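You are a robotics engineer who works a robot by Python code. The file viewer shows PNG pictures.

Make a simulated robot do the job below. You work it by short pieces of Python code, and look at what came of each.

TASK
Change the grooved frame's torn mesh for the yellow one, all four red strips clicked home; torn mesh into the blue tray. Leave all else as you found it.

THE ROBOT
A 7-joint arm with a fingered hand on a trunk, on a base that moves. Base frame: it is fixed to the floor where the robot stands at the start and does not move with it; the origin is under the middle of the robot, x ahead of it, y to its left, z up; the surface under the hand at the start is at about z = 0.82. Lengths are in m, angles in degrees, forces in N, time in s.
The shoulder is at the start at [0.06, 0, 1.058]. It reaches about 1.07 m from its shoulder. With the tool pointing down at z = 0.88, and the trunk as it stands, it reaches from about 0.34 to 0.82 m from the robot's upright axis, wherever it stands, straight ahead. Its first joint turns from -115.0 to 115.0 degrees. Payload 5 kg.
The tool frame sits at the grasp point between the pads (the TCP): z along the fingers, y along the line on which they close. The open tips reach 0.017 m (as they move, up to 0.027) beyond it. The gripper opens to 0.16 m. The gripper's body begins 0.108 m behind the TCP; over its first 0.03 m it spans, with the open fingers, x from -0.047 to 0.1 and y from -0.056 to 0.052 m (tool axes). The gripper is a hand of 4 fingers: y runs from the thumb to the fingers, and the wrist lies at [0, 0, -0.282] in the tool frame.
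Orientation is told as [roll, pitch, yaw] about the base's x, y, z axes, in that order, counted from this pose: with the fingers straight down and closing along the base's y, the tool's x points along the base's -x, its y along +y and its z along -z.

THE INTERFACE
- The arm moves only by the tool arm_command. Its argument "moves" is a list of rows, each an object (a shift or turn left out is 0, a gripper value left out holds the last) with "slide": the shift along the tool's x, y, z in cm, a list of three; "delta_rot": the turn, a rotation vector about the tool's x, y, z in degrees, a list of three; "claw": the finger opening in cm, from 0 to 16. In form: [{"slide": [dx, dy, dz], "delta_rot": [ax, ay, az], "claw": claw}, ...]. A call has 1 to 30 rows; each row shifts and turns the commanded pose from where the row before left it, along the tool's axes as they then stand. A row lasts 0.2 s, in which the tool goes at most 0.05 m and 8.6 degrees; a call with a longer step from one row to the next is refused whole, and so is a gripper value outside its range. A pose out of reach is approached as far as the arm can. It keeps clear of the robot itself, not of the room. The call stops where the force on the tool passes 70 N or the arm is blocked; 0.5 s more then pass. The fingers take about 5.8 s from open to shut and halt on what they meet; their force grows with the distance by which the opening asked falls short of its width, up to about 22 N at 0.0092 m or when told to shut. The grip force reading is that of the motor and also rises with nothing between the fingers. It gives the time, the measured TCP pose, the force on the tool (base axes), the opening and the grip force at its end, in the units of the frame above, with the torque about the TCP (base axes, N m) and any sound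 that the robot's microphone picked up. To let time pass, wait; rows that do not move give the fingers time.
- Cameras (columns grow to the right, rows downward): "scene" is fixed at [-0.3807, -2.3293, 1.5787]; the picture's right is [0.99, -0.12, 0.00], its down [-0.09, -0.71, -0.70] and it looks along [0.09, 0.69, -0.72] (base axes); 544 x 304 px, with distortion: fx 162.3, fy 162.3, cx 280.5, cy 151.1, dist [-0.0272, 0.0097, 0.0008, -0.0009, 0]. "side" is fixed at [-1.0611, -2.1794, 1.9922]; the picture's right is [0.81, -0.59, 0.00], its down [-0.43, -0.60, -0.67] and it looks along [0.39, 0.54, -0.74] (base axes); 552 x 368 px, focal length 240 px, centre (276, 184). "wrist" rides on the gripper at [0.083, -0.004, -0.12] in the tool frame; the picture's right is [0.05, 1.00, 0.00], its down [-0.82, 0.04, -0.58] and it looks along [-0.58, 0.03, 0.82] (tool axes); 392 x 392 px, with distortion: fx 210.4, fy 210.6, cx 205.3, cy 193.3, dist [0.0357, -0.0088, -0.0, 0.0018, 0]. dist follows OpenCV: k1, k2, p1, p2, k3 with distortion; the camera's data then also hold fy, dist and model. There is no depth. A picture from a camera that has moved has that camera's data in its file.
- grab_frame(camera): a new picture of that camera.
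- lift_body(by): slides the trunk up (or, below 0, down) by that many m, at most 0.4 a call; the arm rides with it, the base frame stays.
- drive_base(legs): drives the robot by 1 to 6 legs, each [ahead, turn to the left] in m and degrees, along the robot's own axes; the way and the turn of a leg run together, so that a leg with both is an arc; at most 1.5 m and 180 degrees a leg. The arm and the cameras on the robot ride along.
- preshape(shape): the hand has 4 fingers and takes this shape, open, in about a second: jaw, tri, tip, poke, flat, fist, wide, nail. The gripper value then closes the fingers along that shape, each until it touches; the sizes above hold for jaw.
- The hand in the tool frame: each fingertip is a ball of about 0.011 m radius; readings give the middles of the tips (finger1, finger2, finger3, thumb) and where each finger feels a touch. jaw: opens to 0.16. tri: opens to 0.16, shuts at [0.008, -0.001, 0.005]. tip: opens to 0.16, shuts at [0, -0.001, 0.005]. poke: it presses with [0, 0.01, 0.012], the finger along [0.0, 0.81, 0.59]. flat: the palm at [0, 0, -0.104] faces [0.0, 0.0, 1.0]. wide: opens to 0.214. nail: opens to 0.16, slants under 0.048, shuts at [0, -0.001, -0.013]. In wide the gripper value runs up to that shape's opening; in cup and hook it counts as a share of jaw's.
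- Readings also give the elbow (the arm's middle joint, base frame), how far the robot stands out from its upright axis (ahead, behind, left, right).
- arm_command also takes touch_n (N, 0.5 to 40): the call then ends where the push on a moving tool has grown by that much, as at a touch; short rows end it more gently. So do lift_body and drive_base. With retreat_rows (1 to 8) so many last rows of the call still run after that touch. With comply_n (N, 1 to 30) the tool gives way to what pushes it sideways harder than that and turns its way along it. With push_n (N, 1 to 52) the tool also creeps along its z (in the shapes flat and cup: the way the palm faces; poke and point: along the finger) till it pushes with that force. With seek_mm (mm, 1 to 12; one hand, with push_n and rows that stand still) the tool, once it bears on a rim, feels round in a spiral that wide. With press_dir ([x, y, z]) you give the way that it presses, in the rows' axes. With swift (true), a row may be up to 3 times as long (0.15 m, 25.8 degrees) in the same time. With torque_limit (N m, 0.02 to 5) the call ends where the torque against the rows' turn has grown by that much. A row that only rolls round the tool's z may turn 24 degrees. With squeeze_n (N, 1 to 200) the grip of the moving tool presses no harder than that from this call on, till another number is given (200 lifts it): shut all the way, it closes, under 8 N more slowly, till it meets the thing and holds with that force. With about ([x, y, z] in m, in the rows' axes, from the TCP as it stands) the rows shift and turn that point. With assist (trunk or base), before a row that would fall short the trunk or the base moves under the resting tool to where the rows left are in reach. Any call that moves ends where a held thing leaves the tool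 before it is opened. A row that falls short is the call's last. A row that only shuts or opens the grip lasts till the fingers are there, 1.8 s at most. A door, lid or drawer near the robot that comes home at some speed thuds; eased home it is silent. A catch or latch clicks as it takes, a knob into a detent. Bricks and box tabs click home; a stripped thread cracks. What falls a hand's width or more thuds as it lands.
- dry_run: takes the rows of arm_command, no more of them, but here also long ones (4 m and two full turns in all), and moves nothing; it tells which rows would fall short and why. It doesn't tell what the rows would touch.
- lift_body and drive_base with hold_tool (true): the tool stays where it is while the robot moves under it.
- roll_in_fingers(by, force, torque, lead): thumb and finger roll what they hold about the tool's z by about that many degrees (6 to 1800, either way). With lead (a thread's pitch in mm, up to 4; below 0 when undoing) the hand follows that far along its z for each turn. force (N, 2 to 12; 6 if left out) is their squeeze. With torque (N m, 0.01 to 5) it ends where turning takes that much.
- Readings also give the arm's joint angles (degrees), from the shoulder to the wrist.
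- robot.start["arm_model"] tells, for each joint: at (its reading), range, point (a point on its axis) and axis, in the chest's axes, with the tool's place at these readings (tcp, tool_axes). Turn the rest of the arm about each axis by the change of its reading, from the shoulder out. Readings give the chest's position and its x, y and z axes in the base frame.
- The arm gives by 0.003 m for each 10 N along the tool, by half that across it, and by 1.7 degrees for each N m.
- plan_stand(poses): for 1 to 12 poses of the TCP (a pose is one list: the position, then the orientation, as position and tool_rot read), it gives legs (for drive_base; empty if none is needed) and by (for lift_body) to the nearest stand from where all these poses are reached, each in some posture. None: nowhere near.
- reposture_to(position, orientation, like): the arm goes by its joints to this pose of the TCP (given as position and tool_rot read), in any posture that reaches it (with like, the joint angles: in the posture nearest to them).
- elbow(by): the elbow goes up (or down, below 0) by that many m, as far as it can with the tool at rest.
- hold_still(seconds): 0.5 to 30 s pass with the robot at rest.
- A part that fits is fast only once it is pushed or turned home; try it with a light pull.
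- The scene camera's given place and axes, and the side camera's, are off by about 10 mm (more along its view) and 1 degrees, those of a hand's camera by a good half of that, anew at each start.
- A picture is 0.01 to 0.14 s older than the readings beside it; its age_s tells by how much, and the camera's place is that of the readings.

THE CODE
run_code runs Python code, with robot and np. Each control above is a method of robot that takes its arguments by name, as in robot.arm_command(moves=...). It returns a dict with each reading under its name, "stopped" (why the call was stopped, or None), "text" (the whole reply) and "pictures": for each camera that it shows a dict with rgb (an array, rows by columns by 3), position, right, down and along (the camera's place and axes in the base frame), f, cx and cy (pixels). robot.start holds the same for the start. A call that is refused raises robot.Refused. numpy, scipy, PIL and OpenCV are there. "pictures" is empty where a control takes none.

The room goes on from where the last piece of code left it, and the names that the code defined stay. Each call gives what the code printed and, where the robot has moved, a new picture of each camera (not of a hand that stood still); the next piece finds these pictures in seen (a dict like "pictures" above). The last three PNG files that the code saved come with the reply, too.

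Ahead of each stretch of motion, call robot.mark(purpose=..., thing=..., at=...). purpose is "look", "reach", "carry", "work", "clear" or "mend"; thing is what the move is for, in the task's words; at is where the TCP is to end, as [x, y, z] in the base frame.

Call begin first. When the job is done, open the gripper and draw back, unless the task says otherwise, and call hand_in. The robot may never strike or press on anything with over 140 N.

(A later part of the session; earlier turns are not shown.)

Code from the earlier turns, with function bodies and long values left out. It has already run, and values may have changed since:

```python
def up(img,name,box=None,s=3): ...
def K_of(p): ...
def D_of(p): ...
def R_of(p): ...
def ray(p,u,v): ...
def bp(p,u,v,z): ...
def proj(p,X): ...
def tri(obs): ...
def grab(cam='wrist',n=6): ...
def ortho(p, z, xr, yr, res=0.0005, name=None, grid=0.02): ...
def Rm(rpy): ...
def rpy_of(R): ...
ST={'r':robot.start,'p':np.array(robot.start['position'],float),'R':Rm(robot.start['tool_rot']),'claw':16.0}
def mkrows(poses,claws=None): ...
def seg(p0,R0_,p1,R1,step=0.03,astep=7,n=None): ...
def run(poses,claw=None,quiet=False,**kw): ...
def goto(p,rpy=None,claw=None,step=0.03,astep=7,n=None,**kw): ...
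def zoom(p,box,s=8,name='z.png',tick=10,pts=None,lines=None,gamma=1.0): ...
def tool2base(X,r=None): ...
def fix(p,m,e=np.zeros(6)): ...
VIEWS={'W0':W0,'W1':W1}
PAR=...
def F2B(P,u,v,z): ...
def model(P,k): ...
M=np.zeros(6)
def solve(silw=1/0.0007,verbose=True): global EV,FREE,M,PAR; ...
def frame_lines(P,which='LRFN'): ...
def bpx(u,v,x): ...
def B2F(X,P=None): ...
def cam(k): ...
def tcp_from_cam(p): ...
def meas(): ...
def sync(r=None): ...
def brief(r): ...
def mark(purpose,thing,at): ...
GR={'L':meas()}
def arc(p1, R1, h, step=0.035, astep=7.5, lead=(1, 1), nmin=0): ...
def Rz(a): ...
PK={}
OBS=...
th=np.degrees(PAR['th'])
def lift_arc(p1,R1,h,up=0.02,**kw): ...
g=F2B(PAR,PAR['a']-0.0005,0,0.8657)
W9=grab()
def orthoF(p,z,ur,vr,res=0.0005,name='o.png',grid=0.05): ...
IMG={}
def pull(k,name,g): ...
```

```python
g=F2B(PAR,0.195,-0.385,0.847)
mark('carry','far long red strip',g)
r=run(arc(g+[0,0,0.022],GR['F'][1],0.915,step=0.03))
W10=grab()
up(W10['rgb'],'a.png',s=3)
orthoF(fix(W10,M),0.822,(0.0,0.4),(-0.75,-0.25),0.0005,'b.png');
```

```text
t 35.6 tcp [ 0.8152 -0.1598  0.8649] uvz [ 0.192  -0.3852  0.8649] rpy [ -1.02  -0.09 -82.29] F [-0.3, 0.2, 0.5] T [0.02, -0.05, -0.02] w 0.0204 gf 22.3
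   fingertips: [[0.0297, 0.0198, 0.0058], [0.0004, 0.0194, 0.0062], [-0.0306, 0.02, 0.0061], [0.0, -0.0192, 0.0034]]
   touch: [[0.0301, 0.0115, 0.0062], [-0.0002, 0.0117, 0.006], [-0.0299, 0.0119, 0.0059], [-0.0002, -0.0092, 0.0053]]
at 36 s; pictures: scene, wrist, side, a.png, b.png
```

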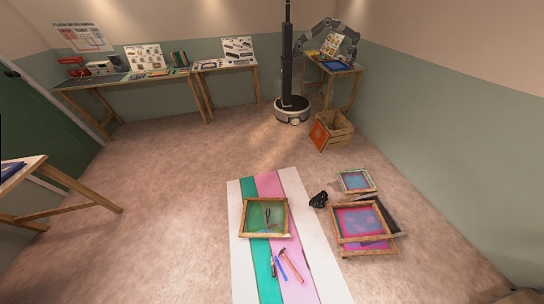

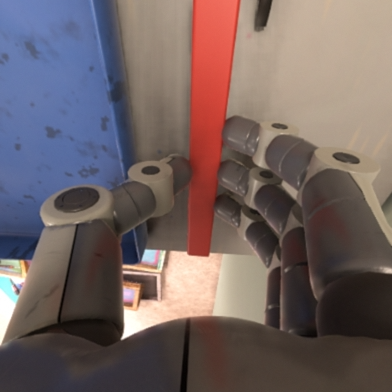

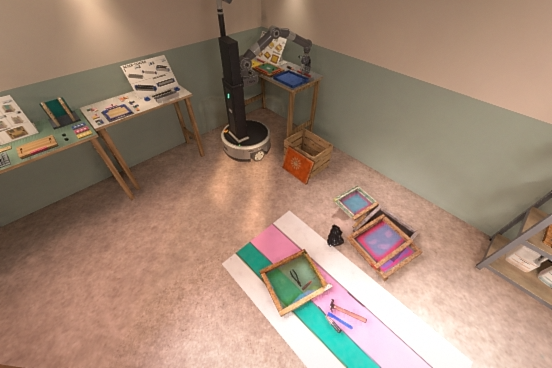

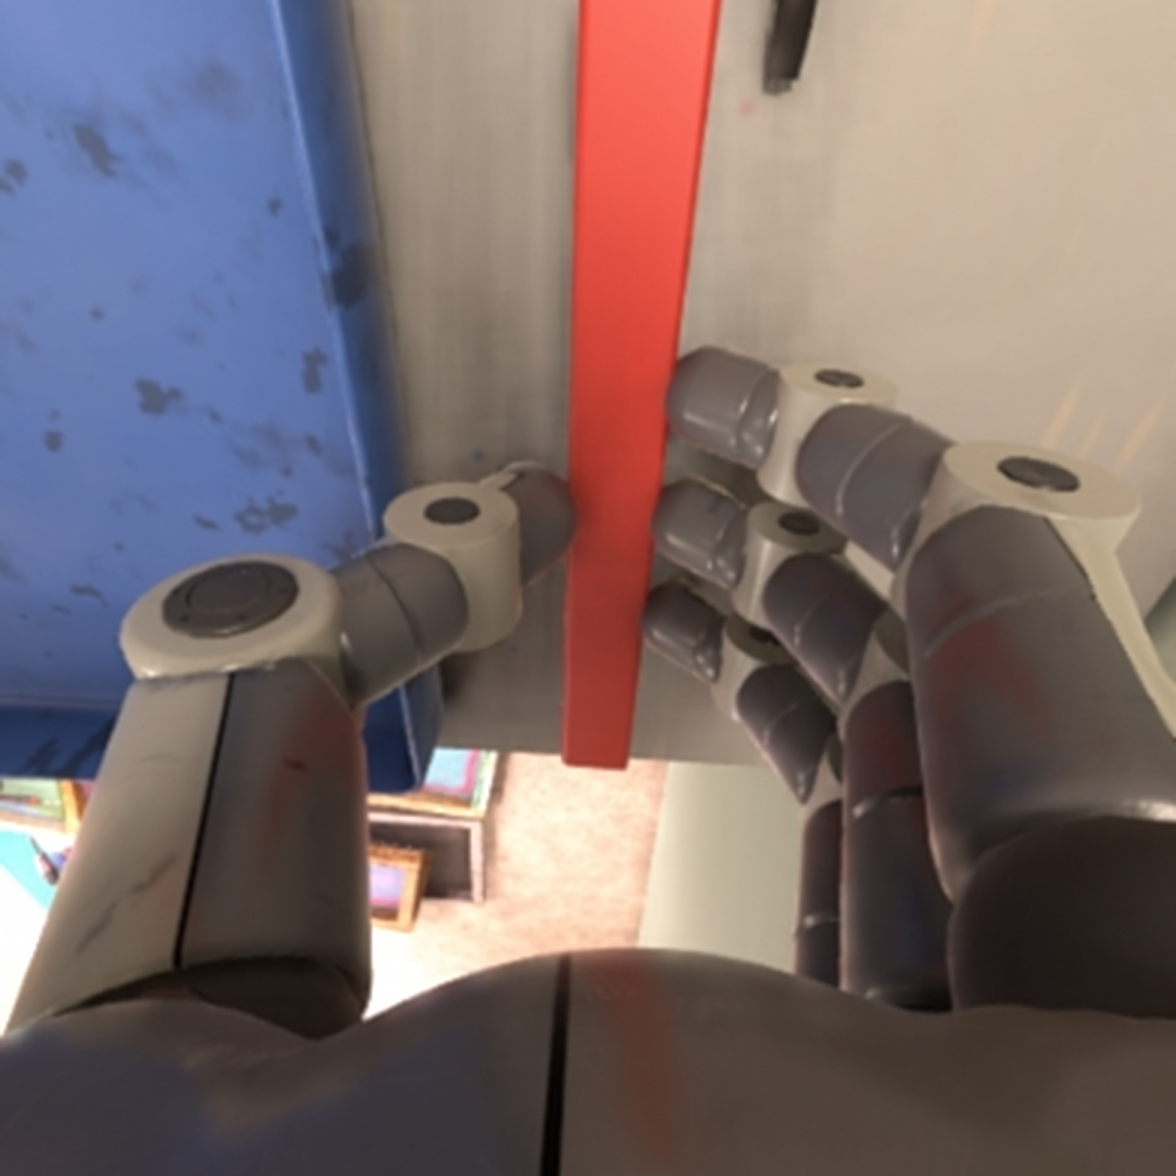

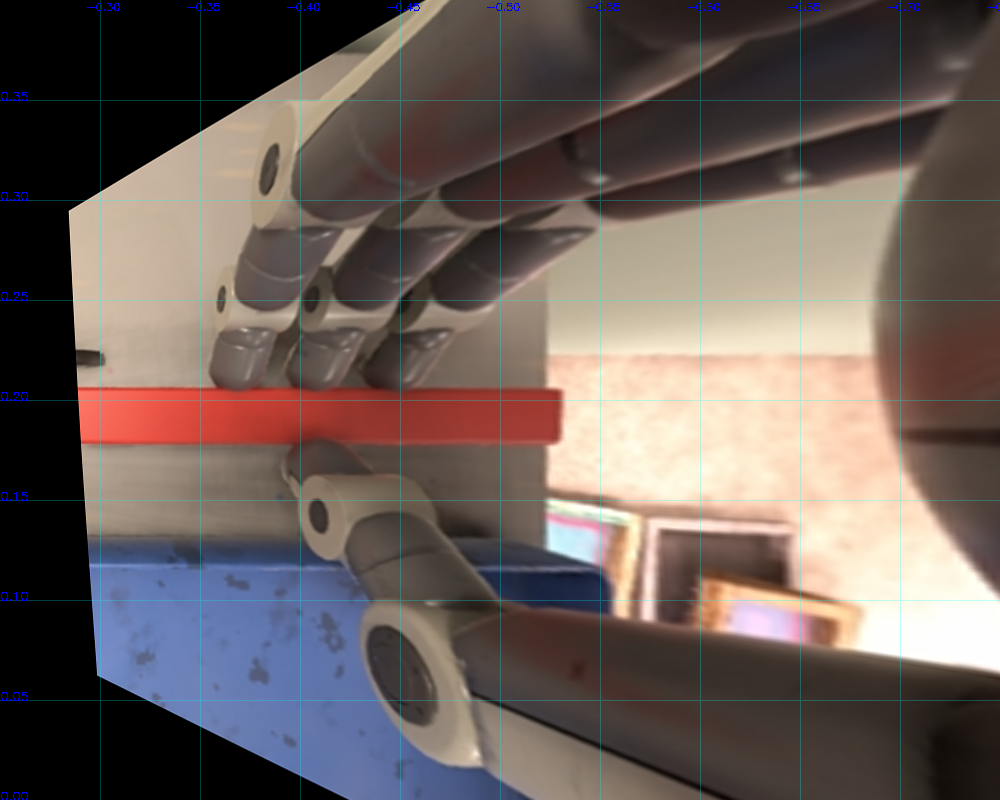

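```python
def setdown(k,name,g):
    r=goto(g+[0,0,-0.004],n=10,touch_n=1.5)
    if not r['stopped'] or abs(meas()[0][2]-g[2])>0.004: print('check'); return False
    PK[k]=meas()
    mark('clear',name,g+[0,0,0.03])
    r=run([(ST['p'],ST['R'])],claw=3.4)
    IMG[k+'park']=grab(); return True
if setdown('F','far long red strip',g):
    zoom(IMG['Fpark'],(120,0,280,300),4,'a.png',10)
    g=F2B(PAR,-PAR['a']-0.0005,0,0.8645)
    mark('reach','near long red strip',g)
    r=run(lift_arc(g+[0,0,0.03],Rm([-1,0,th-90]),0.935,up=0.028))
    W11=grab()
    zoom(fix(W11,M),(0,0,392,392),3,'b.png',20,lines=frame_lines(PAR,'RN'))
```

```text
t 38.1 tcp [ 0.8158 -0.1613  0.8441] uvz [ 0.1925 -0.3867  0.8441] rpy [ -0.94  -0.07 -82.25] F [1.2, -1.5, 1.6] T [0.01, 0.03, -0.01] w 0.0205 gf 22.2
   fingertips: [[0.03, 0.0215, 0.0063], [-0.0001, 0.0208, 0.0053], [-0.0306, 0.02, 0.0061], [0.0, -0.0192, 0.0034]]
   touch: [[0.0302, 0.0121, 0.0071], [-0.0007, 0.0114, 0.0055], [-0.0302, 0.0114, 0.0062], [-0.0001, -0.0097, 0.0048]]
   stopped in row 10: the force on the tool changed by as much as was asked; the commanded pose now lies on the row's line, as far along as the tool got
t 39.4 tcp [ 0.8158 -0.1613  0.8439] uvz [ 0.1924 -0.3867  0.8439] rpy [ -0.95  -0.08 -82.24] F [-0.8, -0.3, 0.3] T [0.0, 0.0, 0.03] w 0.0333 gf 0.0
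   mean force: [-0.16, 0.23, 0.69]
   fingertips: [[0.0294, 0.0267, 0.0056], [-0.0003, 0.0265, 0.0055], [-0.0299, 0.0274, 0.0063], [-0.0006, -0.0286, 0.0047]]
t 43.3 tcp [0.4729 0.1854 0.8928] uvz [-0.1005  0.003   0.8928] rpy [ -0.87  -0.42 -82.14] F [-0.6, -0.4, -0.3] T [-0.01, 0.0, 0.01] w 0.0345 gf 0.1
   fingertips: [[0.0294, 0.0267, 0.0056], [-0.0003, 0.0265, 0.0055], [-0.0299, 0.0274, 0.0063], [0.0002, -0.0305, 0.0043]]
at 43 s; pictures: scene, wrist, side, a.png, b.png
```

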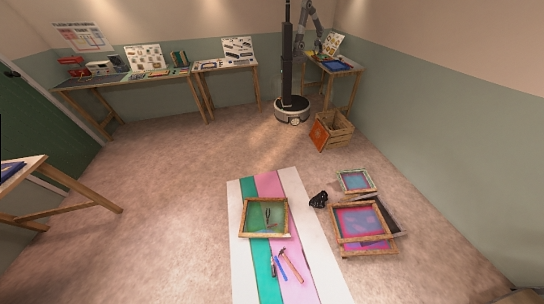

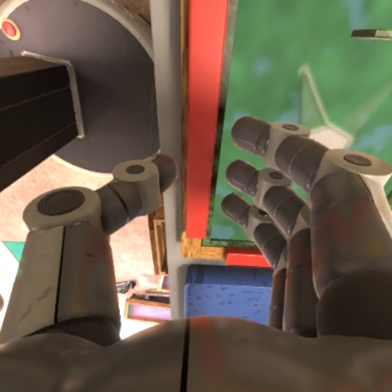

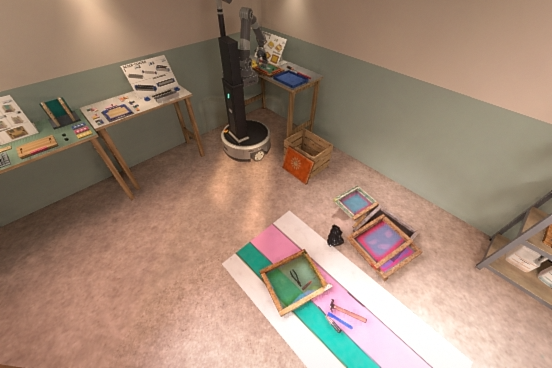

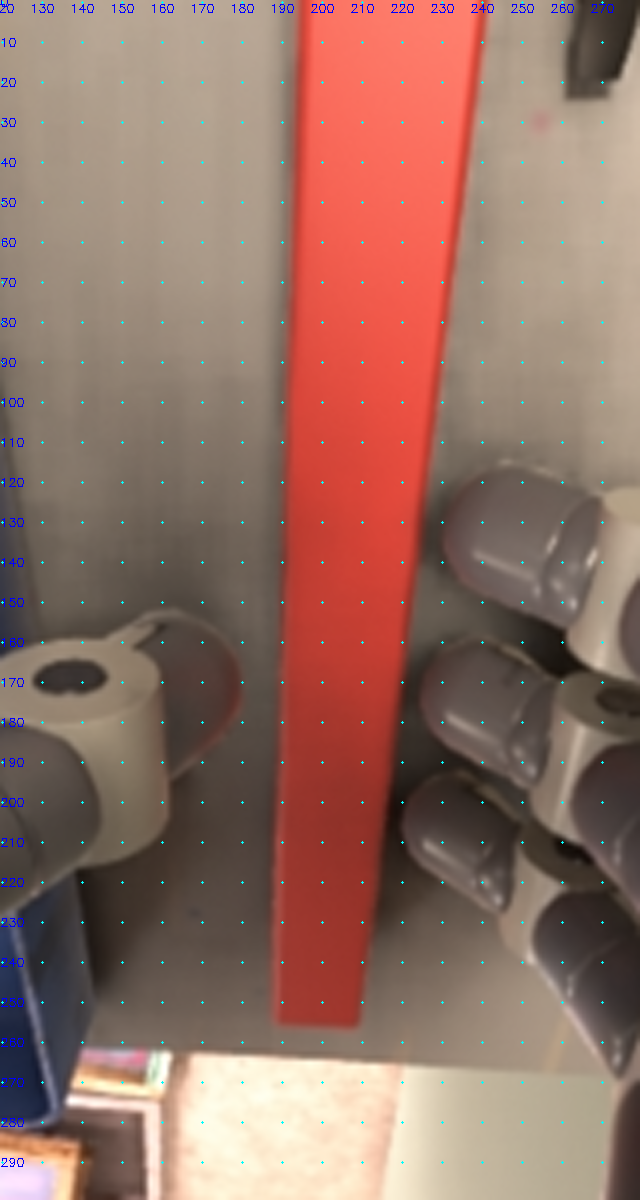

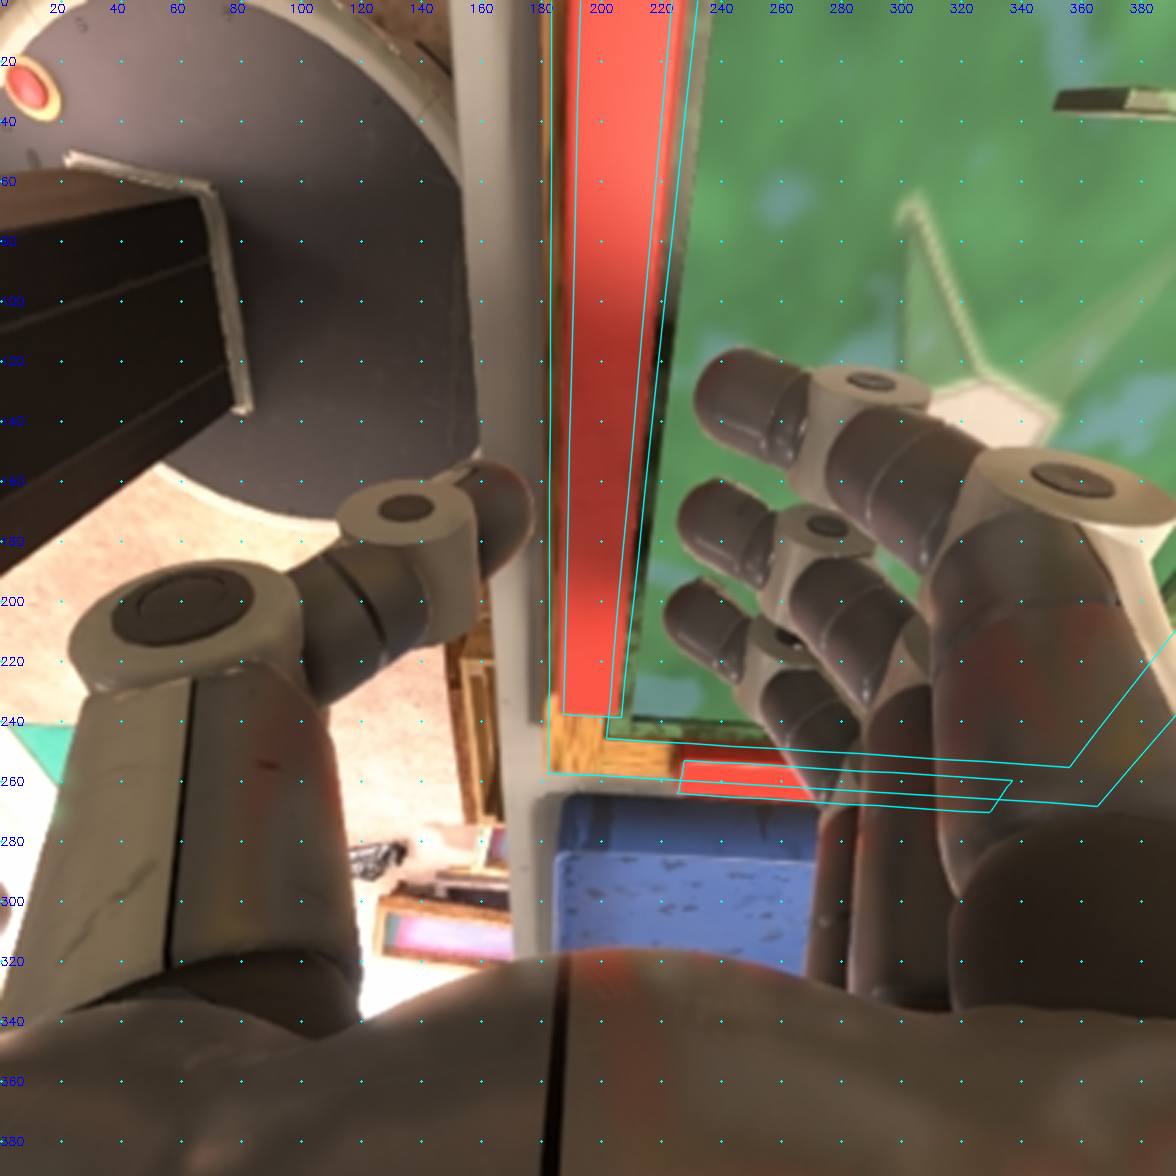

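```python
def pull(k,name,g,rpy):
    r=goto(g+[0,0,0.014],rpy,n=3); sync()
    r=goto(g,rpy,n=4,claw=3.0)
    r=run([(ST['p'],ST['R'])]*5,claw=[3.0,3.0,0.8,0.8,0.8],push_n=5)
    GR[k]=meas(); IMG[k+'in']=grab()
    if not(0.015<r['gripper_width']<0.023) or GR[k][0][2]>0.8665: print('check grip'); return r
    mark('work',name,ST['p']+[0,0,0.022])
    r=goto(ST['p']+[0,0,0.022],n=10)
    IMG[k+'out']=grab()
    return r
r=pull('N','near long red strip',g,[2,0,th-90])
zoom(fix(IMG['Nin'],M),(120,0,280,300),4,'a.png',10,lines=frame_lines(PAR,'RN'))
zoom(grab(),(120,0,280,300),4,'b.png',10)
```

```text
t 44.2 tcp [0.4726 0.1842 0.8807] uvz [-0.101   0.0019  0.8807] rpy [  1.8   -0.12 -82.19] F [1.1, -0.6, 0.2] T [-0.04, 0.01, -0.01] w 0.0345 gf 0.1
   fingertips: [[0.0294, 0.0267, 0.0056], [-0.0003, 0.0265, 0.0055], [-0.0299, 0.0274, 0.0063], [0.0002, -0.0305, 0.0043]]
t 45.3 tcp [0.4706 0.1832 0.8657] uvz [-0.1031  0.0012  0.8657] rpy [  2.4    0.34 -82.28] F [1.5, 0.5, 1.7] T [0.0, -0.03, -0.02] w 0.0299 gf 0.0
   fingertips: [[0.0307, 0.0256, 0.0057], [0.0002, 0.0251, 0.0061], [-0.0309, 0.0246, 0.0056], [0.0009, -0.0275, 0.0032]]
   touch: [-, [-0.0037, 0.0237, 0.019], -, -]
t 46.8 tcp [0.4716 0.1817 0.8643] uvz [-0.1024 -0.0004  0.8643] rpy [  2.64   0.39 -82.28] F [0.0, 0.6, 2.9] T [0.04, -0.1, -0.01] w 0.0214 gf 21.8
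   mean force: [0.38, -0.21, 3.76]
   fingertips: [[0.0298, 0.0192, 0.0047], [-0.0002, 0.0187, 0.0049], [-0.0306, 0.0187, 0.0052], [0.0004, -0.0209, 0.0027]]
   touch: [[0.0289, 0.0131, 0.0084], [-0.0005, 0.0123, 0.0088], [-0.0309, 0.0115, 0.006], [0.0, -0.0105, 0.004]]
t 49.3 tcp [0.4702 0.1824 0.8849] uvz [-0.1037  0.0004  0.8849] rpy [  2.27   0.24 -82.27] F [1.4, 0.0, 0.1] T [0.0, 0.02, 0.01] w 0.0212 gf 21.7
   fingertips: [[0.0301, 0.0199, 0.0063], [-0.0007, 0.0198, 0.0048], [-0.0303, 0.0196, 0.005], [-0.0005, -0.0203, 0.003]]
   touch: [[0.03, 0.0112, 0.0044], [0.0003, 0.011, 0.0049], [-0.0298, 0.0106, 0.0044], [-0.0005, -0.0104, 0.0043]]
   heard: pop
at 49 s; pictures: scene, wrist, side, a.png, b.png
```

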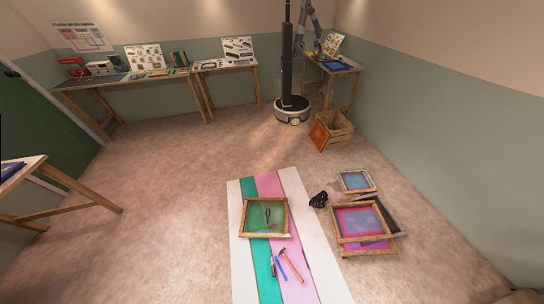

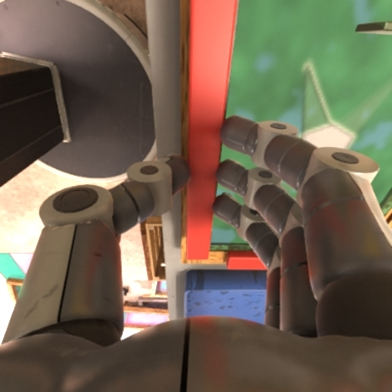

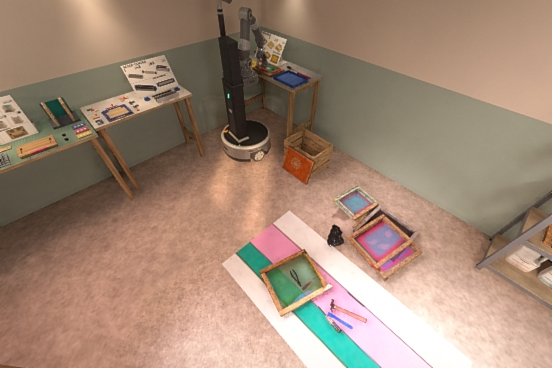

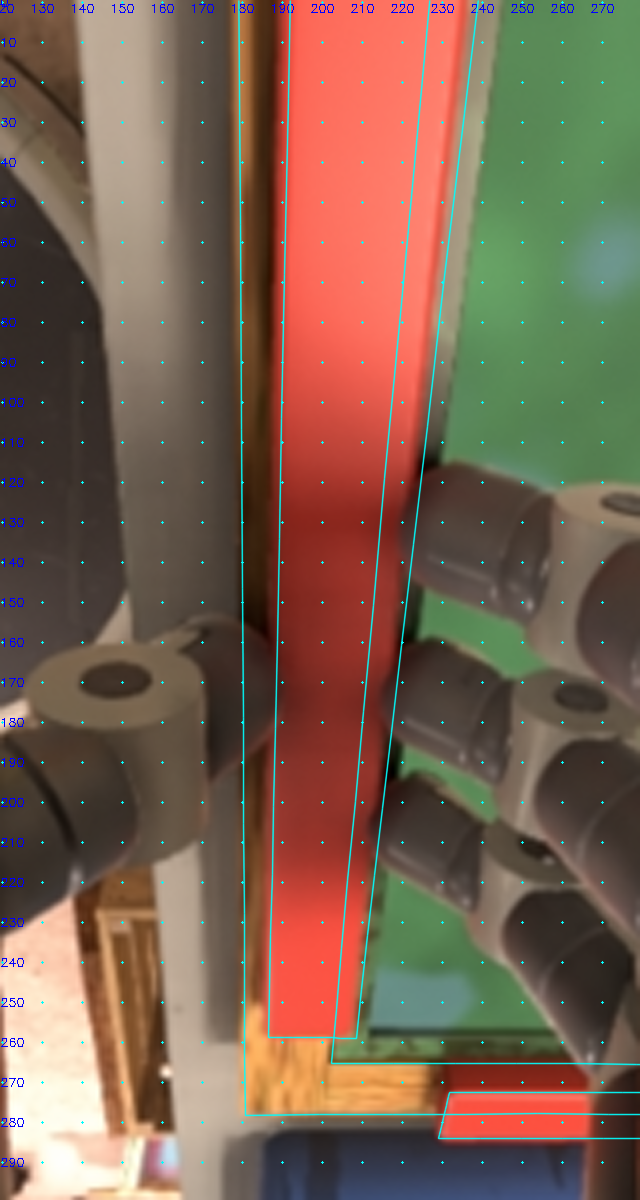

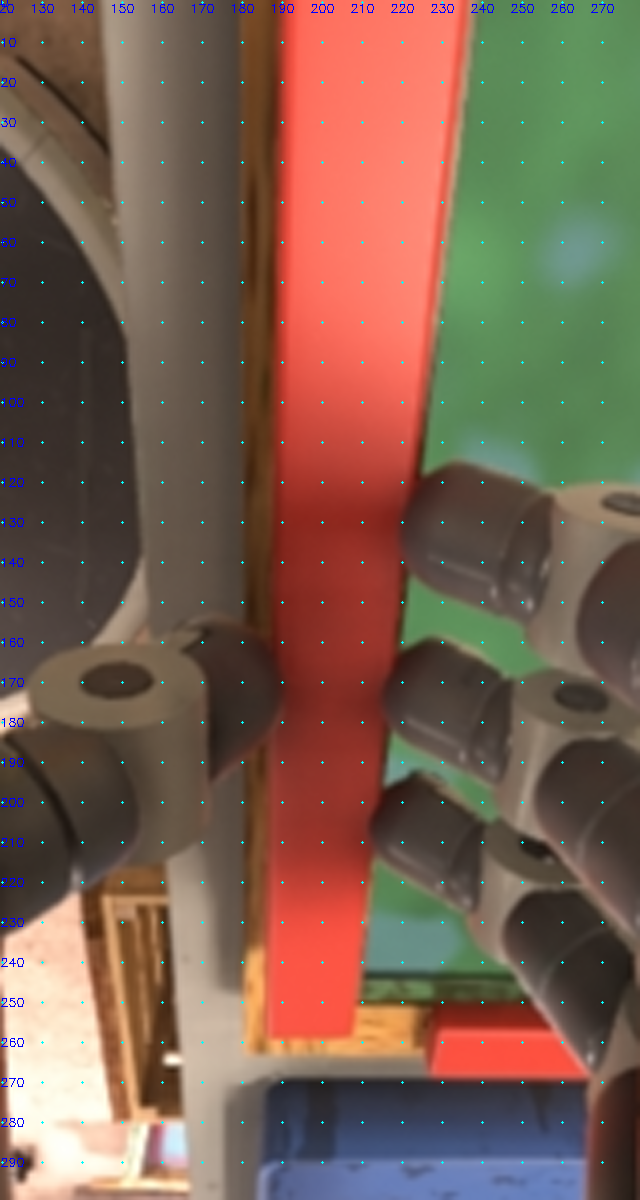

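```python
g=F2B(PAR,0.259,-0.385,0.845)
mark('carry','near long red strip',g)
path=lift_arc(g+[0,0,0.035],GR['N'][1],0.935,up=0.015)
print(len(path),robot.dry_run(moves=mkrows(path))['text'][:150])
r=run(path)
up(grab()['rgb'],'a.png',s=2)
```

```text
18 every row is in reach
fingertips at the last pose, as now bent (base frame): [[0.895, -0.119, 0.872], [0.9, -0.149, 0.873], [0.904, -0.179, 0.873], [0
t 53.3 tcp [ 0.8794 -0.1514  0.8749] uvz [ 0.2568 -0.3855  0.8749] rpy [  2.22   0.39 -82.2 ] F [0.9, 0.3, -0.4] T [-0.01, -0.05, -0.03] w 0.0212 gf 21.8
   fingertips: [[0.0305, 0.0186, 0.0048], [-0.0001, 0.0191, 0.005], [-0.0303, 0.0196, 0.005], [-0.0005, -0.0203, 0.003]]
   touch: [[0.0302, 0.0109, 0.0049], [-0.0007, 0.0118, 0.0047], [-0.0303, 0.0106, 0.0052], [-0.0001, -0.0114, 0.004]]
at 53 s; pictures: scene, wrist, side, a.png
```

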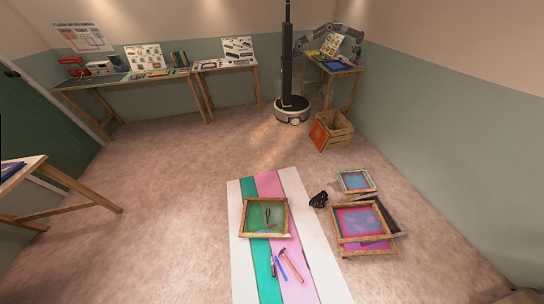

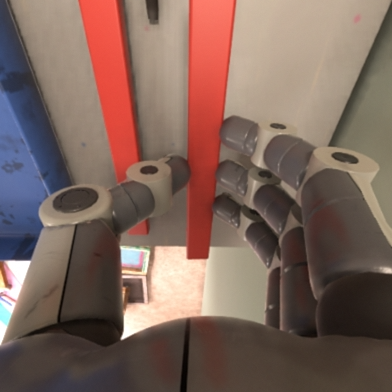

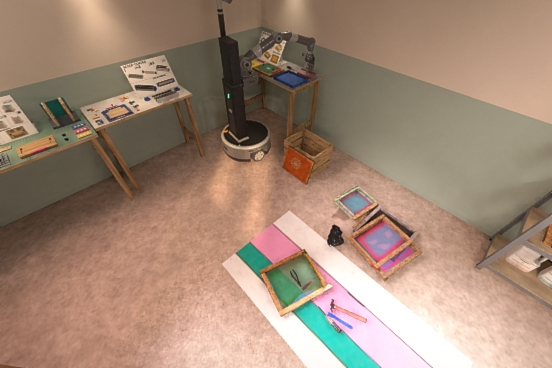

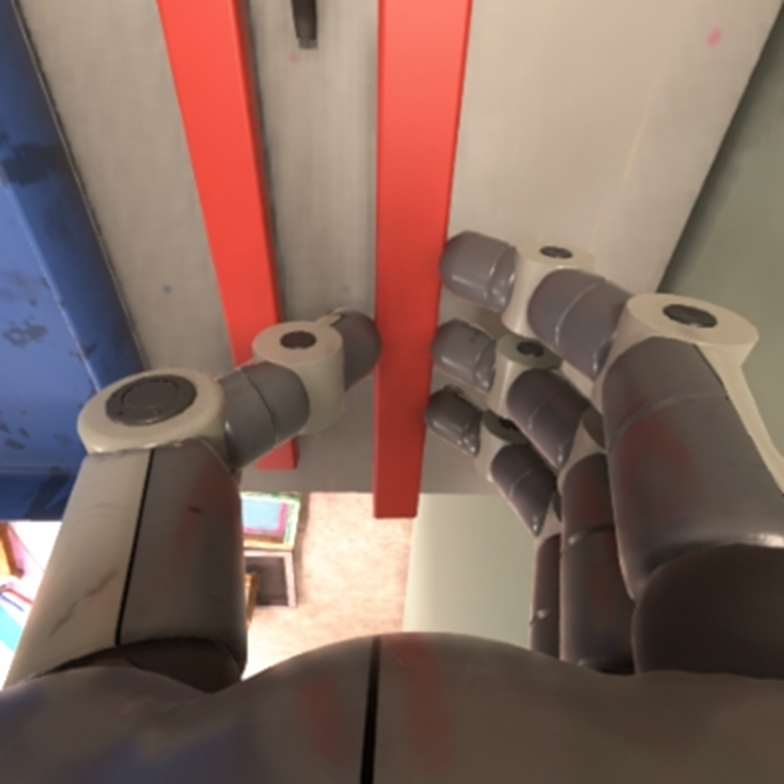

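```python
g=g+[0,0,-0.001]
if setdown('N','near long red strip',g):
    zoom(IMG['Npark'],(60,0,280,300),4,'a.png',10)
    g=F2B(PAR,0.0245,-PAR['b'],0.8645)
    mark('reach','right short red strip',g)
    path=lift_arc(g+[0,0,0.035],Rm([-1,0,th-180]),0.93,up=0.028)
    print(len(path),robot.dry_run(moves=mkrows(path))['text'][:100])
    r=run(path)
    W12=grab()
    zoom(fix(W12,M),(0,0,392,392),3,'b.png',20,lines=frame_lines(PAR,'R'))
```

```text
t 55.8 tcp [ 0.8797 -0.1527  0.8431] uvz [ 0.2569 -0.3868  0.8431] rpy [  2.32   0.31 -82.26] F [-0.3, 0.0, 0.2] T [-0.05, 0.03, -0.01] w 0.0215 gf 22.2
   fingertips: [[0.0305, 0.0186, 0.0048], [-0.0001, 0.0191, 0.005], [-0.0303, 0.0196, 0.005], [-0.0005, -0.0203, 0.003]]
   touch: [[0.0303, 0.0108, 0.0052], [-0.0005, 0.0108, 0.0054], [-0.0298, 0.0115, 0.005], [-0.0007, -0.011, 0.0041]]
   stopped in row 10: the force on the tool changed by as much as was asked; the commanded pose now lies on the row's line, as far along as the tool got
t 57.1 tcp [ 0.8798 -0.1527  0.8429] uvz [ 0.257  -0.3869  0.8429] rpy [  2.33   0.32 -82.25] F [0.3, 0.0, -0.6] T [0.03, -0.01, 0.0] w 0.0335 gf 0.0
   mean force: [-0.29, 0.15, 0.3]
   fingertips: [[0.0292, 0.0267, 0.0059], [0.0002, 0.0274, 0.0073], [-0.0294, 0.0265, 0.0061], [-0.0003, -0.0299, 0.004]]
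15 every row is in reach
fingertips at the last pose, as now bent (base frame): [[0.649, 0.047, 0.893],
t 60.9 tcp [0.6161 0.0734 0.9003] uvz [ 0.0262 -0.1272  0.9003] rpy [  -0.77   -0.19 -172.49] F [0.6, 1.0, 0.1] T [0.0, 0.02, 0.02] w 0.034 gf 0.0
   fingertips: [[0.0292, 0.0267, 0.0059], [0.0002, 0.0274, 0.0073], [-0.0294, 0.0265, 0.0061], [-0.0003, -0.0299, 0.004]]
at 61 s; pictures: scene, wrist, side, a.png, b.png
```

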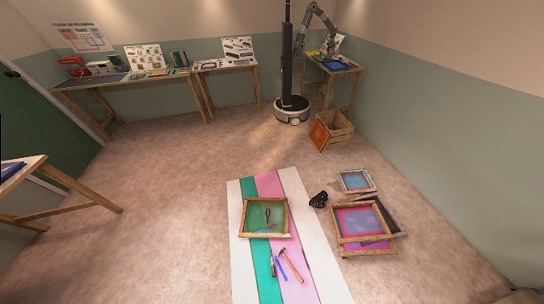

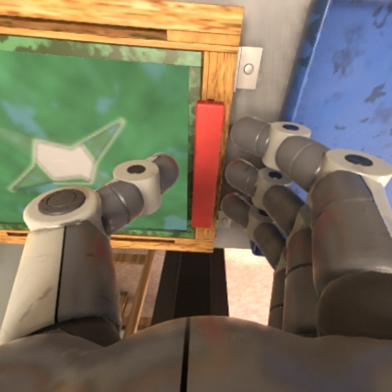

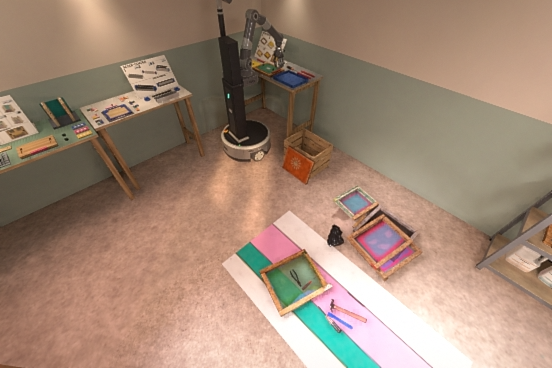

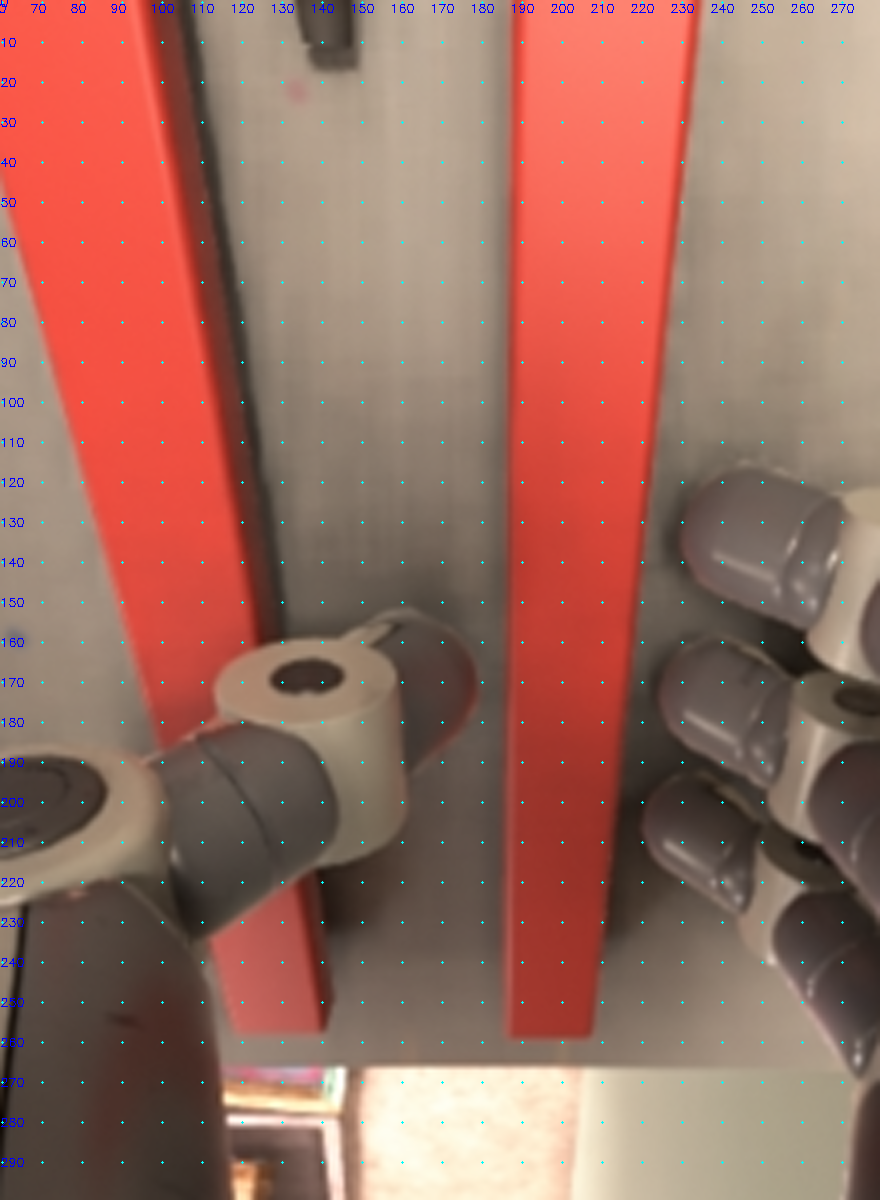

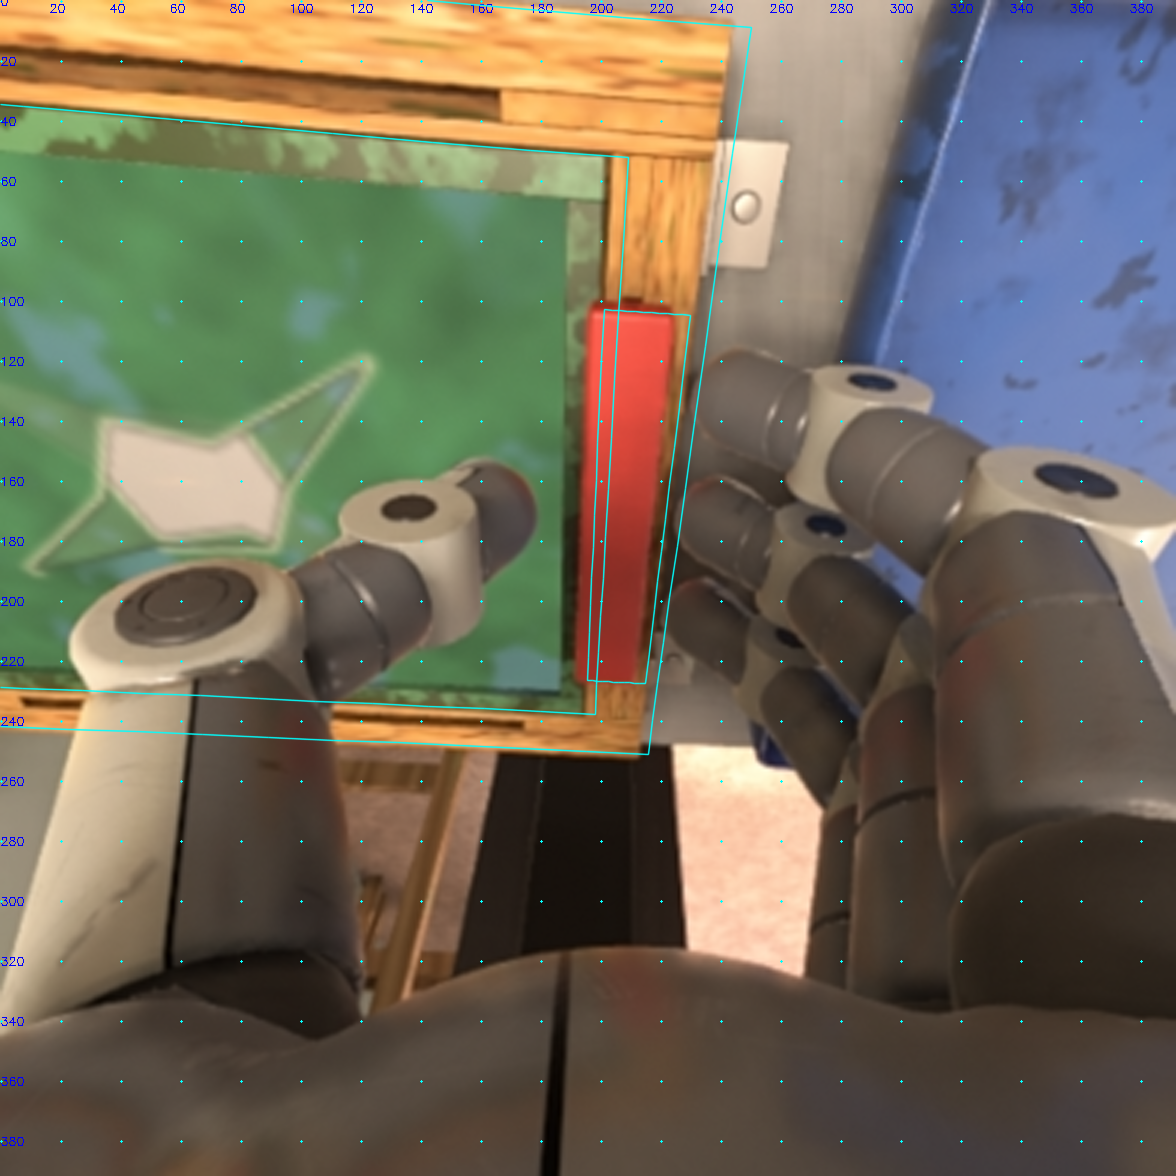

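```python
print(r['position'],B2F(r['position']),W12['age_s'],r['joint angles'])
r=goto(g+[0,0,0.016],n=3)
print(r['position'],B2F(r['position']))
W13=grab()
zoom(fix(W13,M),(140,0,280,140),8,'a.png',10,lines=frame_lines(PAR,'R'))
zoom(fix(W13,M),(140,190,280,270),8,'b.png',10,lines=frame_lines(PAR,'R'))
```

```text
[0.6167, 0.0718, 0.8994] [ 0.0266 -0.1289  0.8994] 0.025 [-24.7, 17.2, -18.7, 116.1, -6.5, 56.0, 68.9]
t 61.8 tcp [0.6167 0.0711 0.8818] uvz [ 0.0265 -0.1296  0.8818] rpy [  -0.8    -0.17 -172.31] F [-0.1, -0.5, -0.5] T [-0.01, -0.01, -0.03] w 0.034 gf 0.0
   fingertips: [[0.0292, 0.0267, 0.0059], [0.0002, 0.0274, 0.0073], [-0.0294, 0.0265, 0.0061], [-0.0003, -0.0299, 0.004]]
[0.6161, 0.0724, 0.8828] [ 0.0261 -0.1282  0.8828]
at 62 s; pictures: scene, wrist, side, a.png, b.png
```

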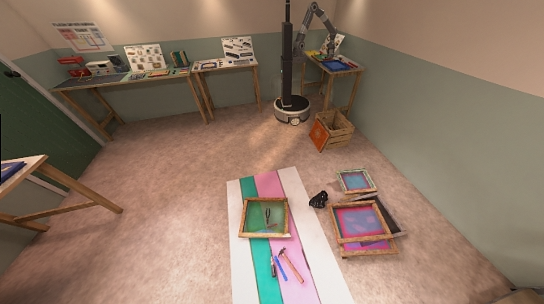

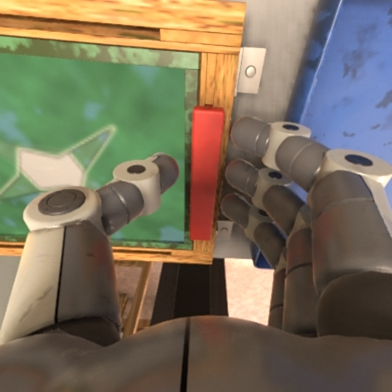

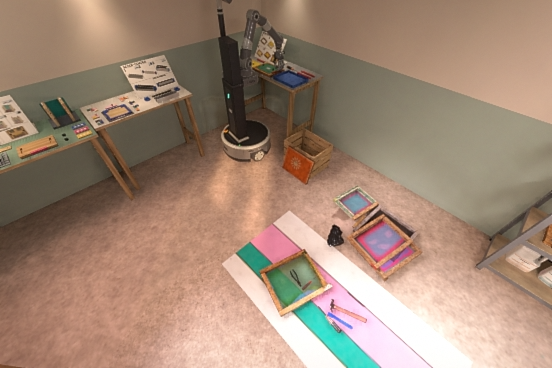

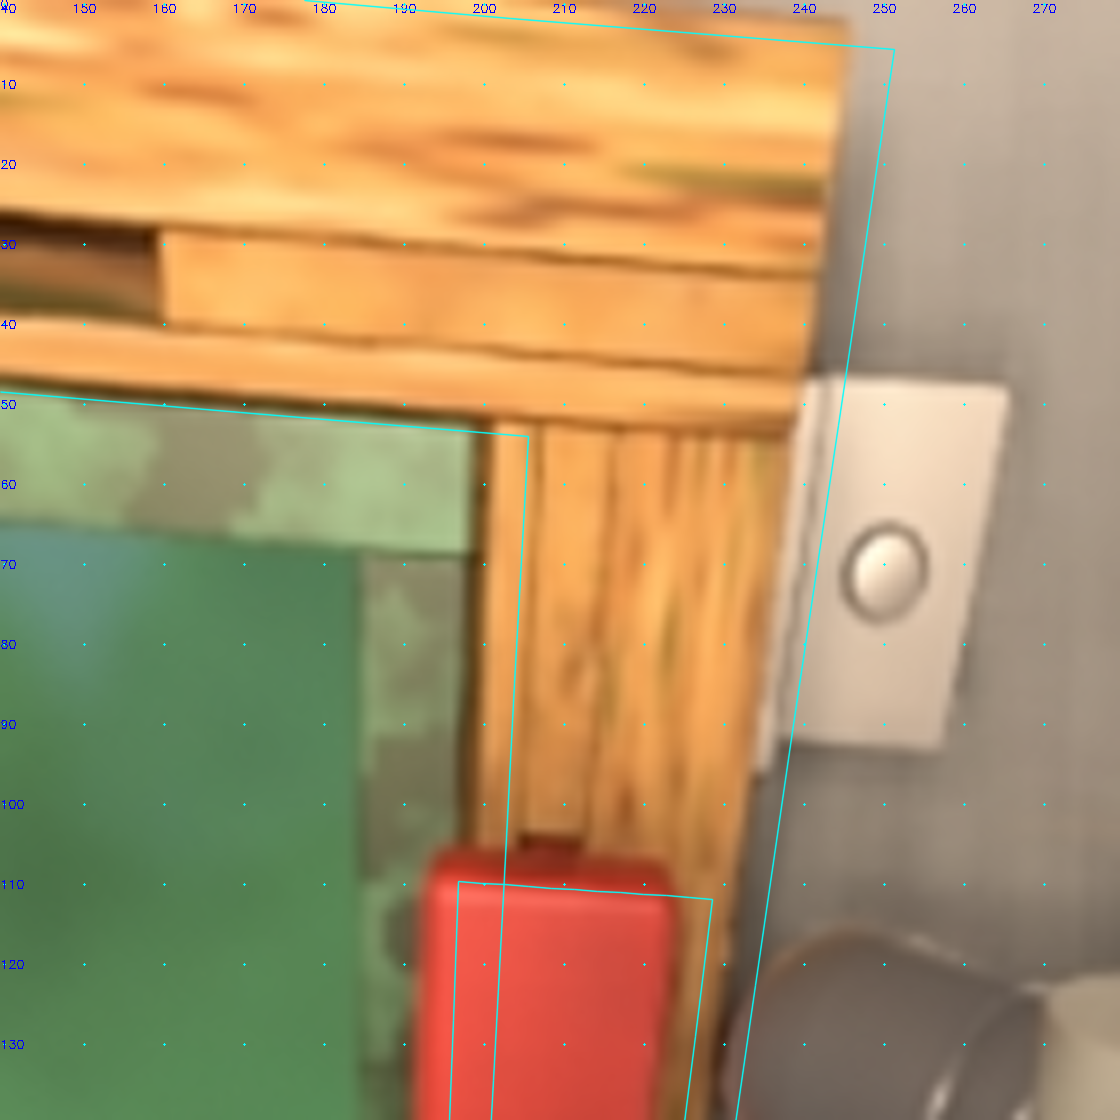

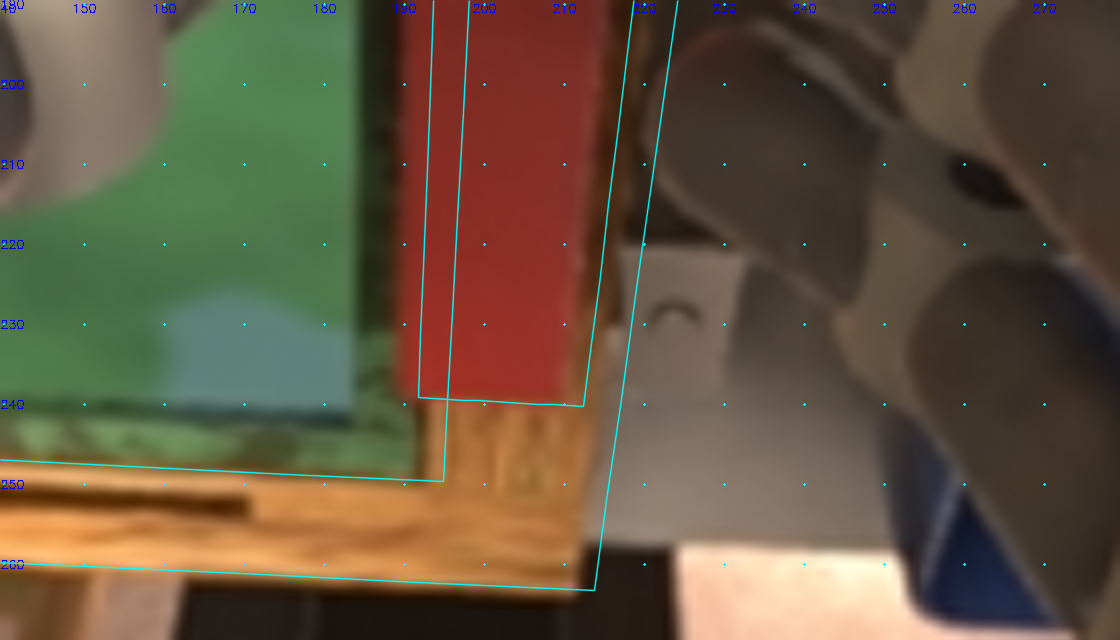

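```python
VIEWS.update(W13=W13)
OBS+=[('W13',('fr',1,-1),246,2.2),('W13',('re',1,-1),201.3,51.5),('W13',('re',-1,-1),192.3,250.3),('W13',('fr',-1,-1),211.3,264.3),('W13',('R',-1,1),188.7,238.8),('W13',('R',-1,-1),209.3,239.9),('W13',('R',1,1),192.4,108.7),('W13',('R',1,-1),224.5,110.7)]
solve(1/0.0025); th=np.degrees(PAR['th'])
print(EV['W13'])
sync(); print(B2F(ST['p']))
g=ST['p'].copy(); g[2]=0.8645; g+=Rz(th)@np.array([-0.0015,0,0])
def pull2(k,name,g,rpy):
    r=goto(g,rpy,n=4,claw=3.0)
    r=run([(ST['p'],ST['R'])]*5,claw=[3.0,3.0,0.8,0.8,0.8],push_n=5)
    GR[k]=meas(); IMG[k+'in']=grab()
    if not(0.015<r['gripper_width']<0.023) or GR[k][0][2]>0.867: print('check grip'); return r
    mark('work',name,ST['p']+[0,0,0.022])
    r=goto(ST['p']+[0,0,0.022],n=10)
    IMG[k+'out']=grab()
    return r
r=pull2('R','right short red strip',g,[-1,0,th-180])
zoom(fix(IMG['Rin'],M),(120,0,280,300),4,'a.png',10,lines=frame_lines(PAR,'R'))
zoom(grab(),(120,0,280,300),4,'b.png',10)
```

```text
mount [ 0.0003  0.0106 -0.0031] [-0.655   0.5734 -0.5718] sd [0.0007 0.0007 0.0007] [0.1419 0.1412 0.1078]
{'cx': (0.5733, 0.0003), 'cy': (0.1974, 0.0003), 'th': (0.1353, 0.0022), 'A': (0.1197, 0.0003), 'B': (0.1493, 0.0004), 'zf': (0.8496, 0.0008), 'zs': (0.8609, 0.0008), 'w': (0.0108, 0.0001), 'Ll': (0.0994, 0.0004), 'Ls': (0.0648, 0.0002), 'a': (0.1023, 0.0003), 'b': (0.1322, 0.0004), 'ra': (0.0957, 0.0003), 'rb': (0.1252, 0.0004), 'sL': (-0.0005, 0.0002), 'sR': (-0.0001, 0.0003), 'sF': (-0.0002, 0.0004), 'sN': (0.0001, 0.0004)} th 7.752064189464673
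{'blob': [0.6185, 0.2918, 0.8492], 'poster': [0.7266, 0.2423, 0.8336], 'screw': [0.6357, 0.3695, 0.8247], 'screw2': [0.4675, 0.347, 0.8243], 'tabbot': [0.5491, 0.2798, 0.8498], 'tabtop': [0.5495, 0.2795, 0.8729], 'tabtopfar': [0.5747, 0.2836, 0.8722], 'ycorner': [0.6132, 0.3988, 0.8248]}
rms 0.2627021248254502 []
sil mm [-1.  -0.9 -0.7 -0.6 -0.7 -0.7 -1.  -1.2 -1.5 -0.5 -1.  -1.4 -2.   0.1
  0.3  0.6  0.6  0.9]
[ 0.0002 -0.0001  0.0003  0.0011  0.0008 -0.0003]
[ 0.026  -0.131   0.8818]
t 63.0 tcp [0.6142 0.0694 0.8652] uvz [ 0.0232 -0.1323  0.8652] rpy [  -0.84   -0.11 -172.51] F [-0.7, -0.8, 4.1] T [0.1, 0.02, 0.05] w 0.0307 gf 0.0
   fingertips: [[0.0298, 0.0259, 0.0066], [0.0, 0.0255, 0.0053], [-0.0301, 0.0261, 0.007], [0.0002, -0.0262, 0.0028]]
   touch: [-, -, -, [0.001, -0.0287, 0.0178]]
t 65.2 tcp [0.6137 0.0693 0.864 ] uvz [ 0.0227 -0.1324  0.864 ] rpy [  -0.96    0.01 -172.35] F [0.2, -0.2, 6.2] T [0.01, 0.01, 0.02] w 0.0225 gf 22.4
   mean force: [-0.11, -0.03, 4.41]
   fingertips: [[0.0303, 0.0197, 0.0046], [-0.0006, 0.0205, 0.0065], [-0.0301, 0.0203, 0.0063], [-0.0002, -0.0198, 0.0014]]
   touch: [[0.0297, 0.0127, 0.0082], [-0.0005, 0.0127, 0.0086], [-0.0308, 0.0135, 0.0099], [-0.0002, -0.0112, 0.0057]]
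t 67.6 tcp [0.6135 0.0682 0.8855] uvz [ 0.0223 -0.1334  0.8855] rpy [  -1.     -0.04 -172.27] F [0.2, 0.2, -0.1] T [-0.01, 0.01, 0.03] w 0.0219 gf 21.9
   fingertips: [[0.0303, 0.0197, 0.0046], [-0.0006, 0.0205, 0.0065], [-0.0301, 0.0203, 0.0063], [-0.0002, -0.0198, 0.0014]]
   touch: [[0.0298, 0.0119, 0.0057], [-0.0003, 0.0111, 0.0061], [-0.0296, 0.011, 0.0055], [-0.0002, -0.0105, 0.0045]]
   heard: pop
at 68 s; pictures: scene, wrist, side, a.png, b.png
```

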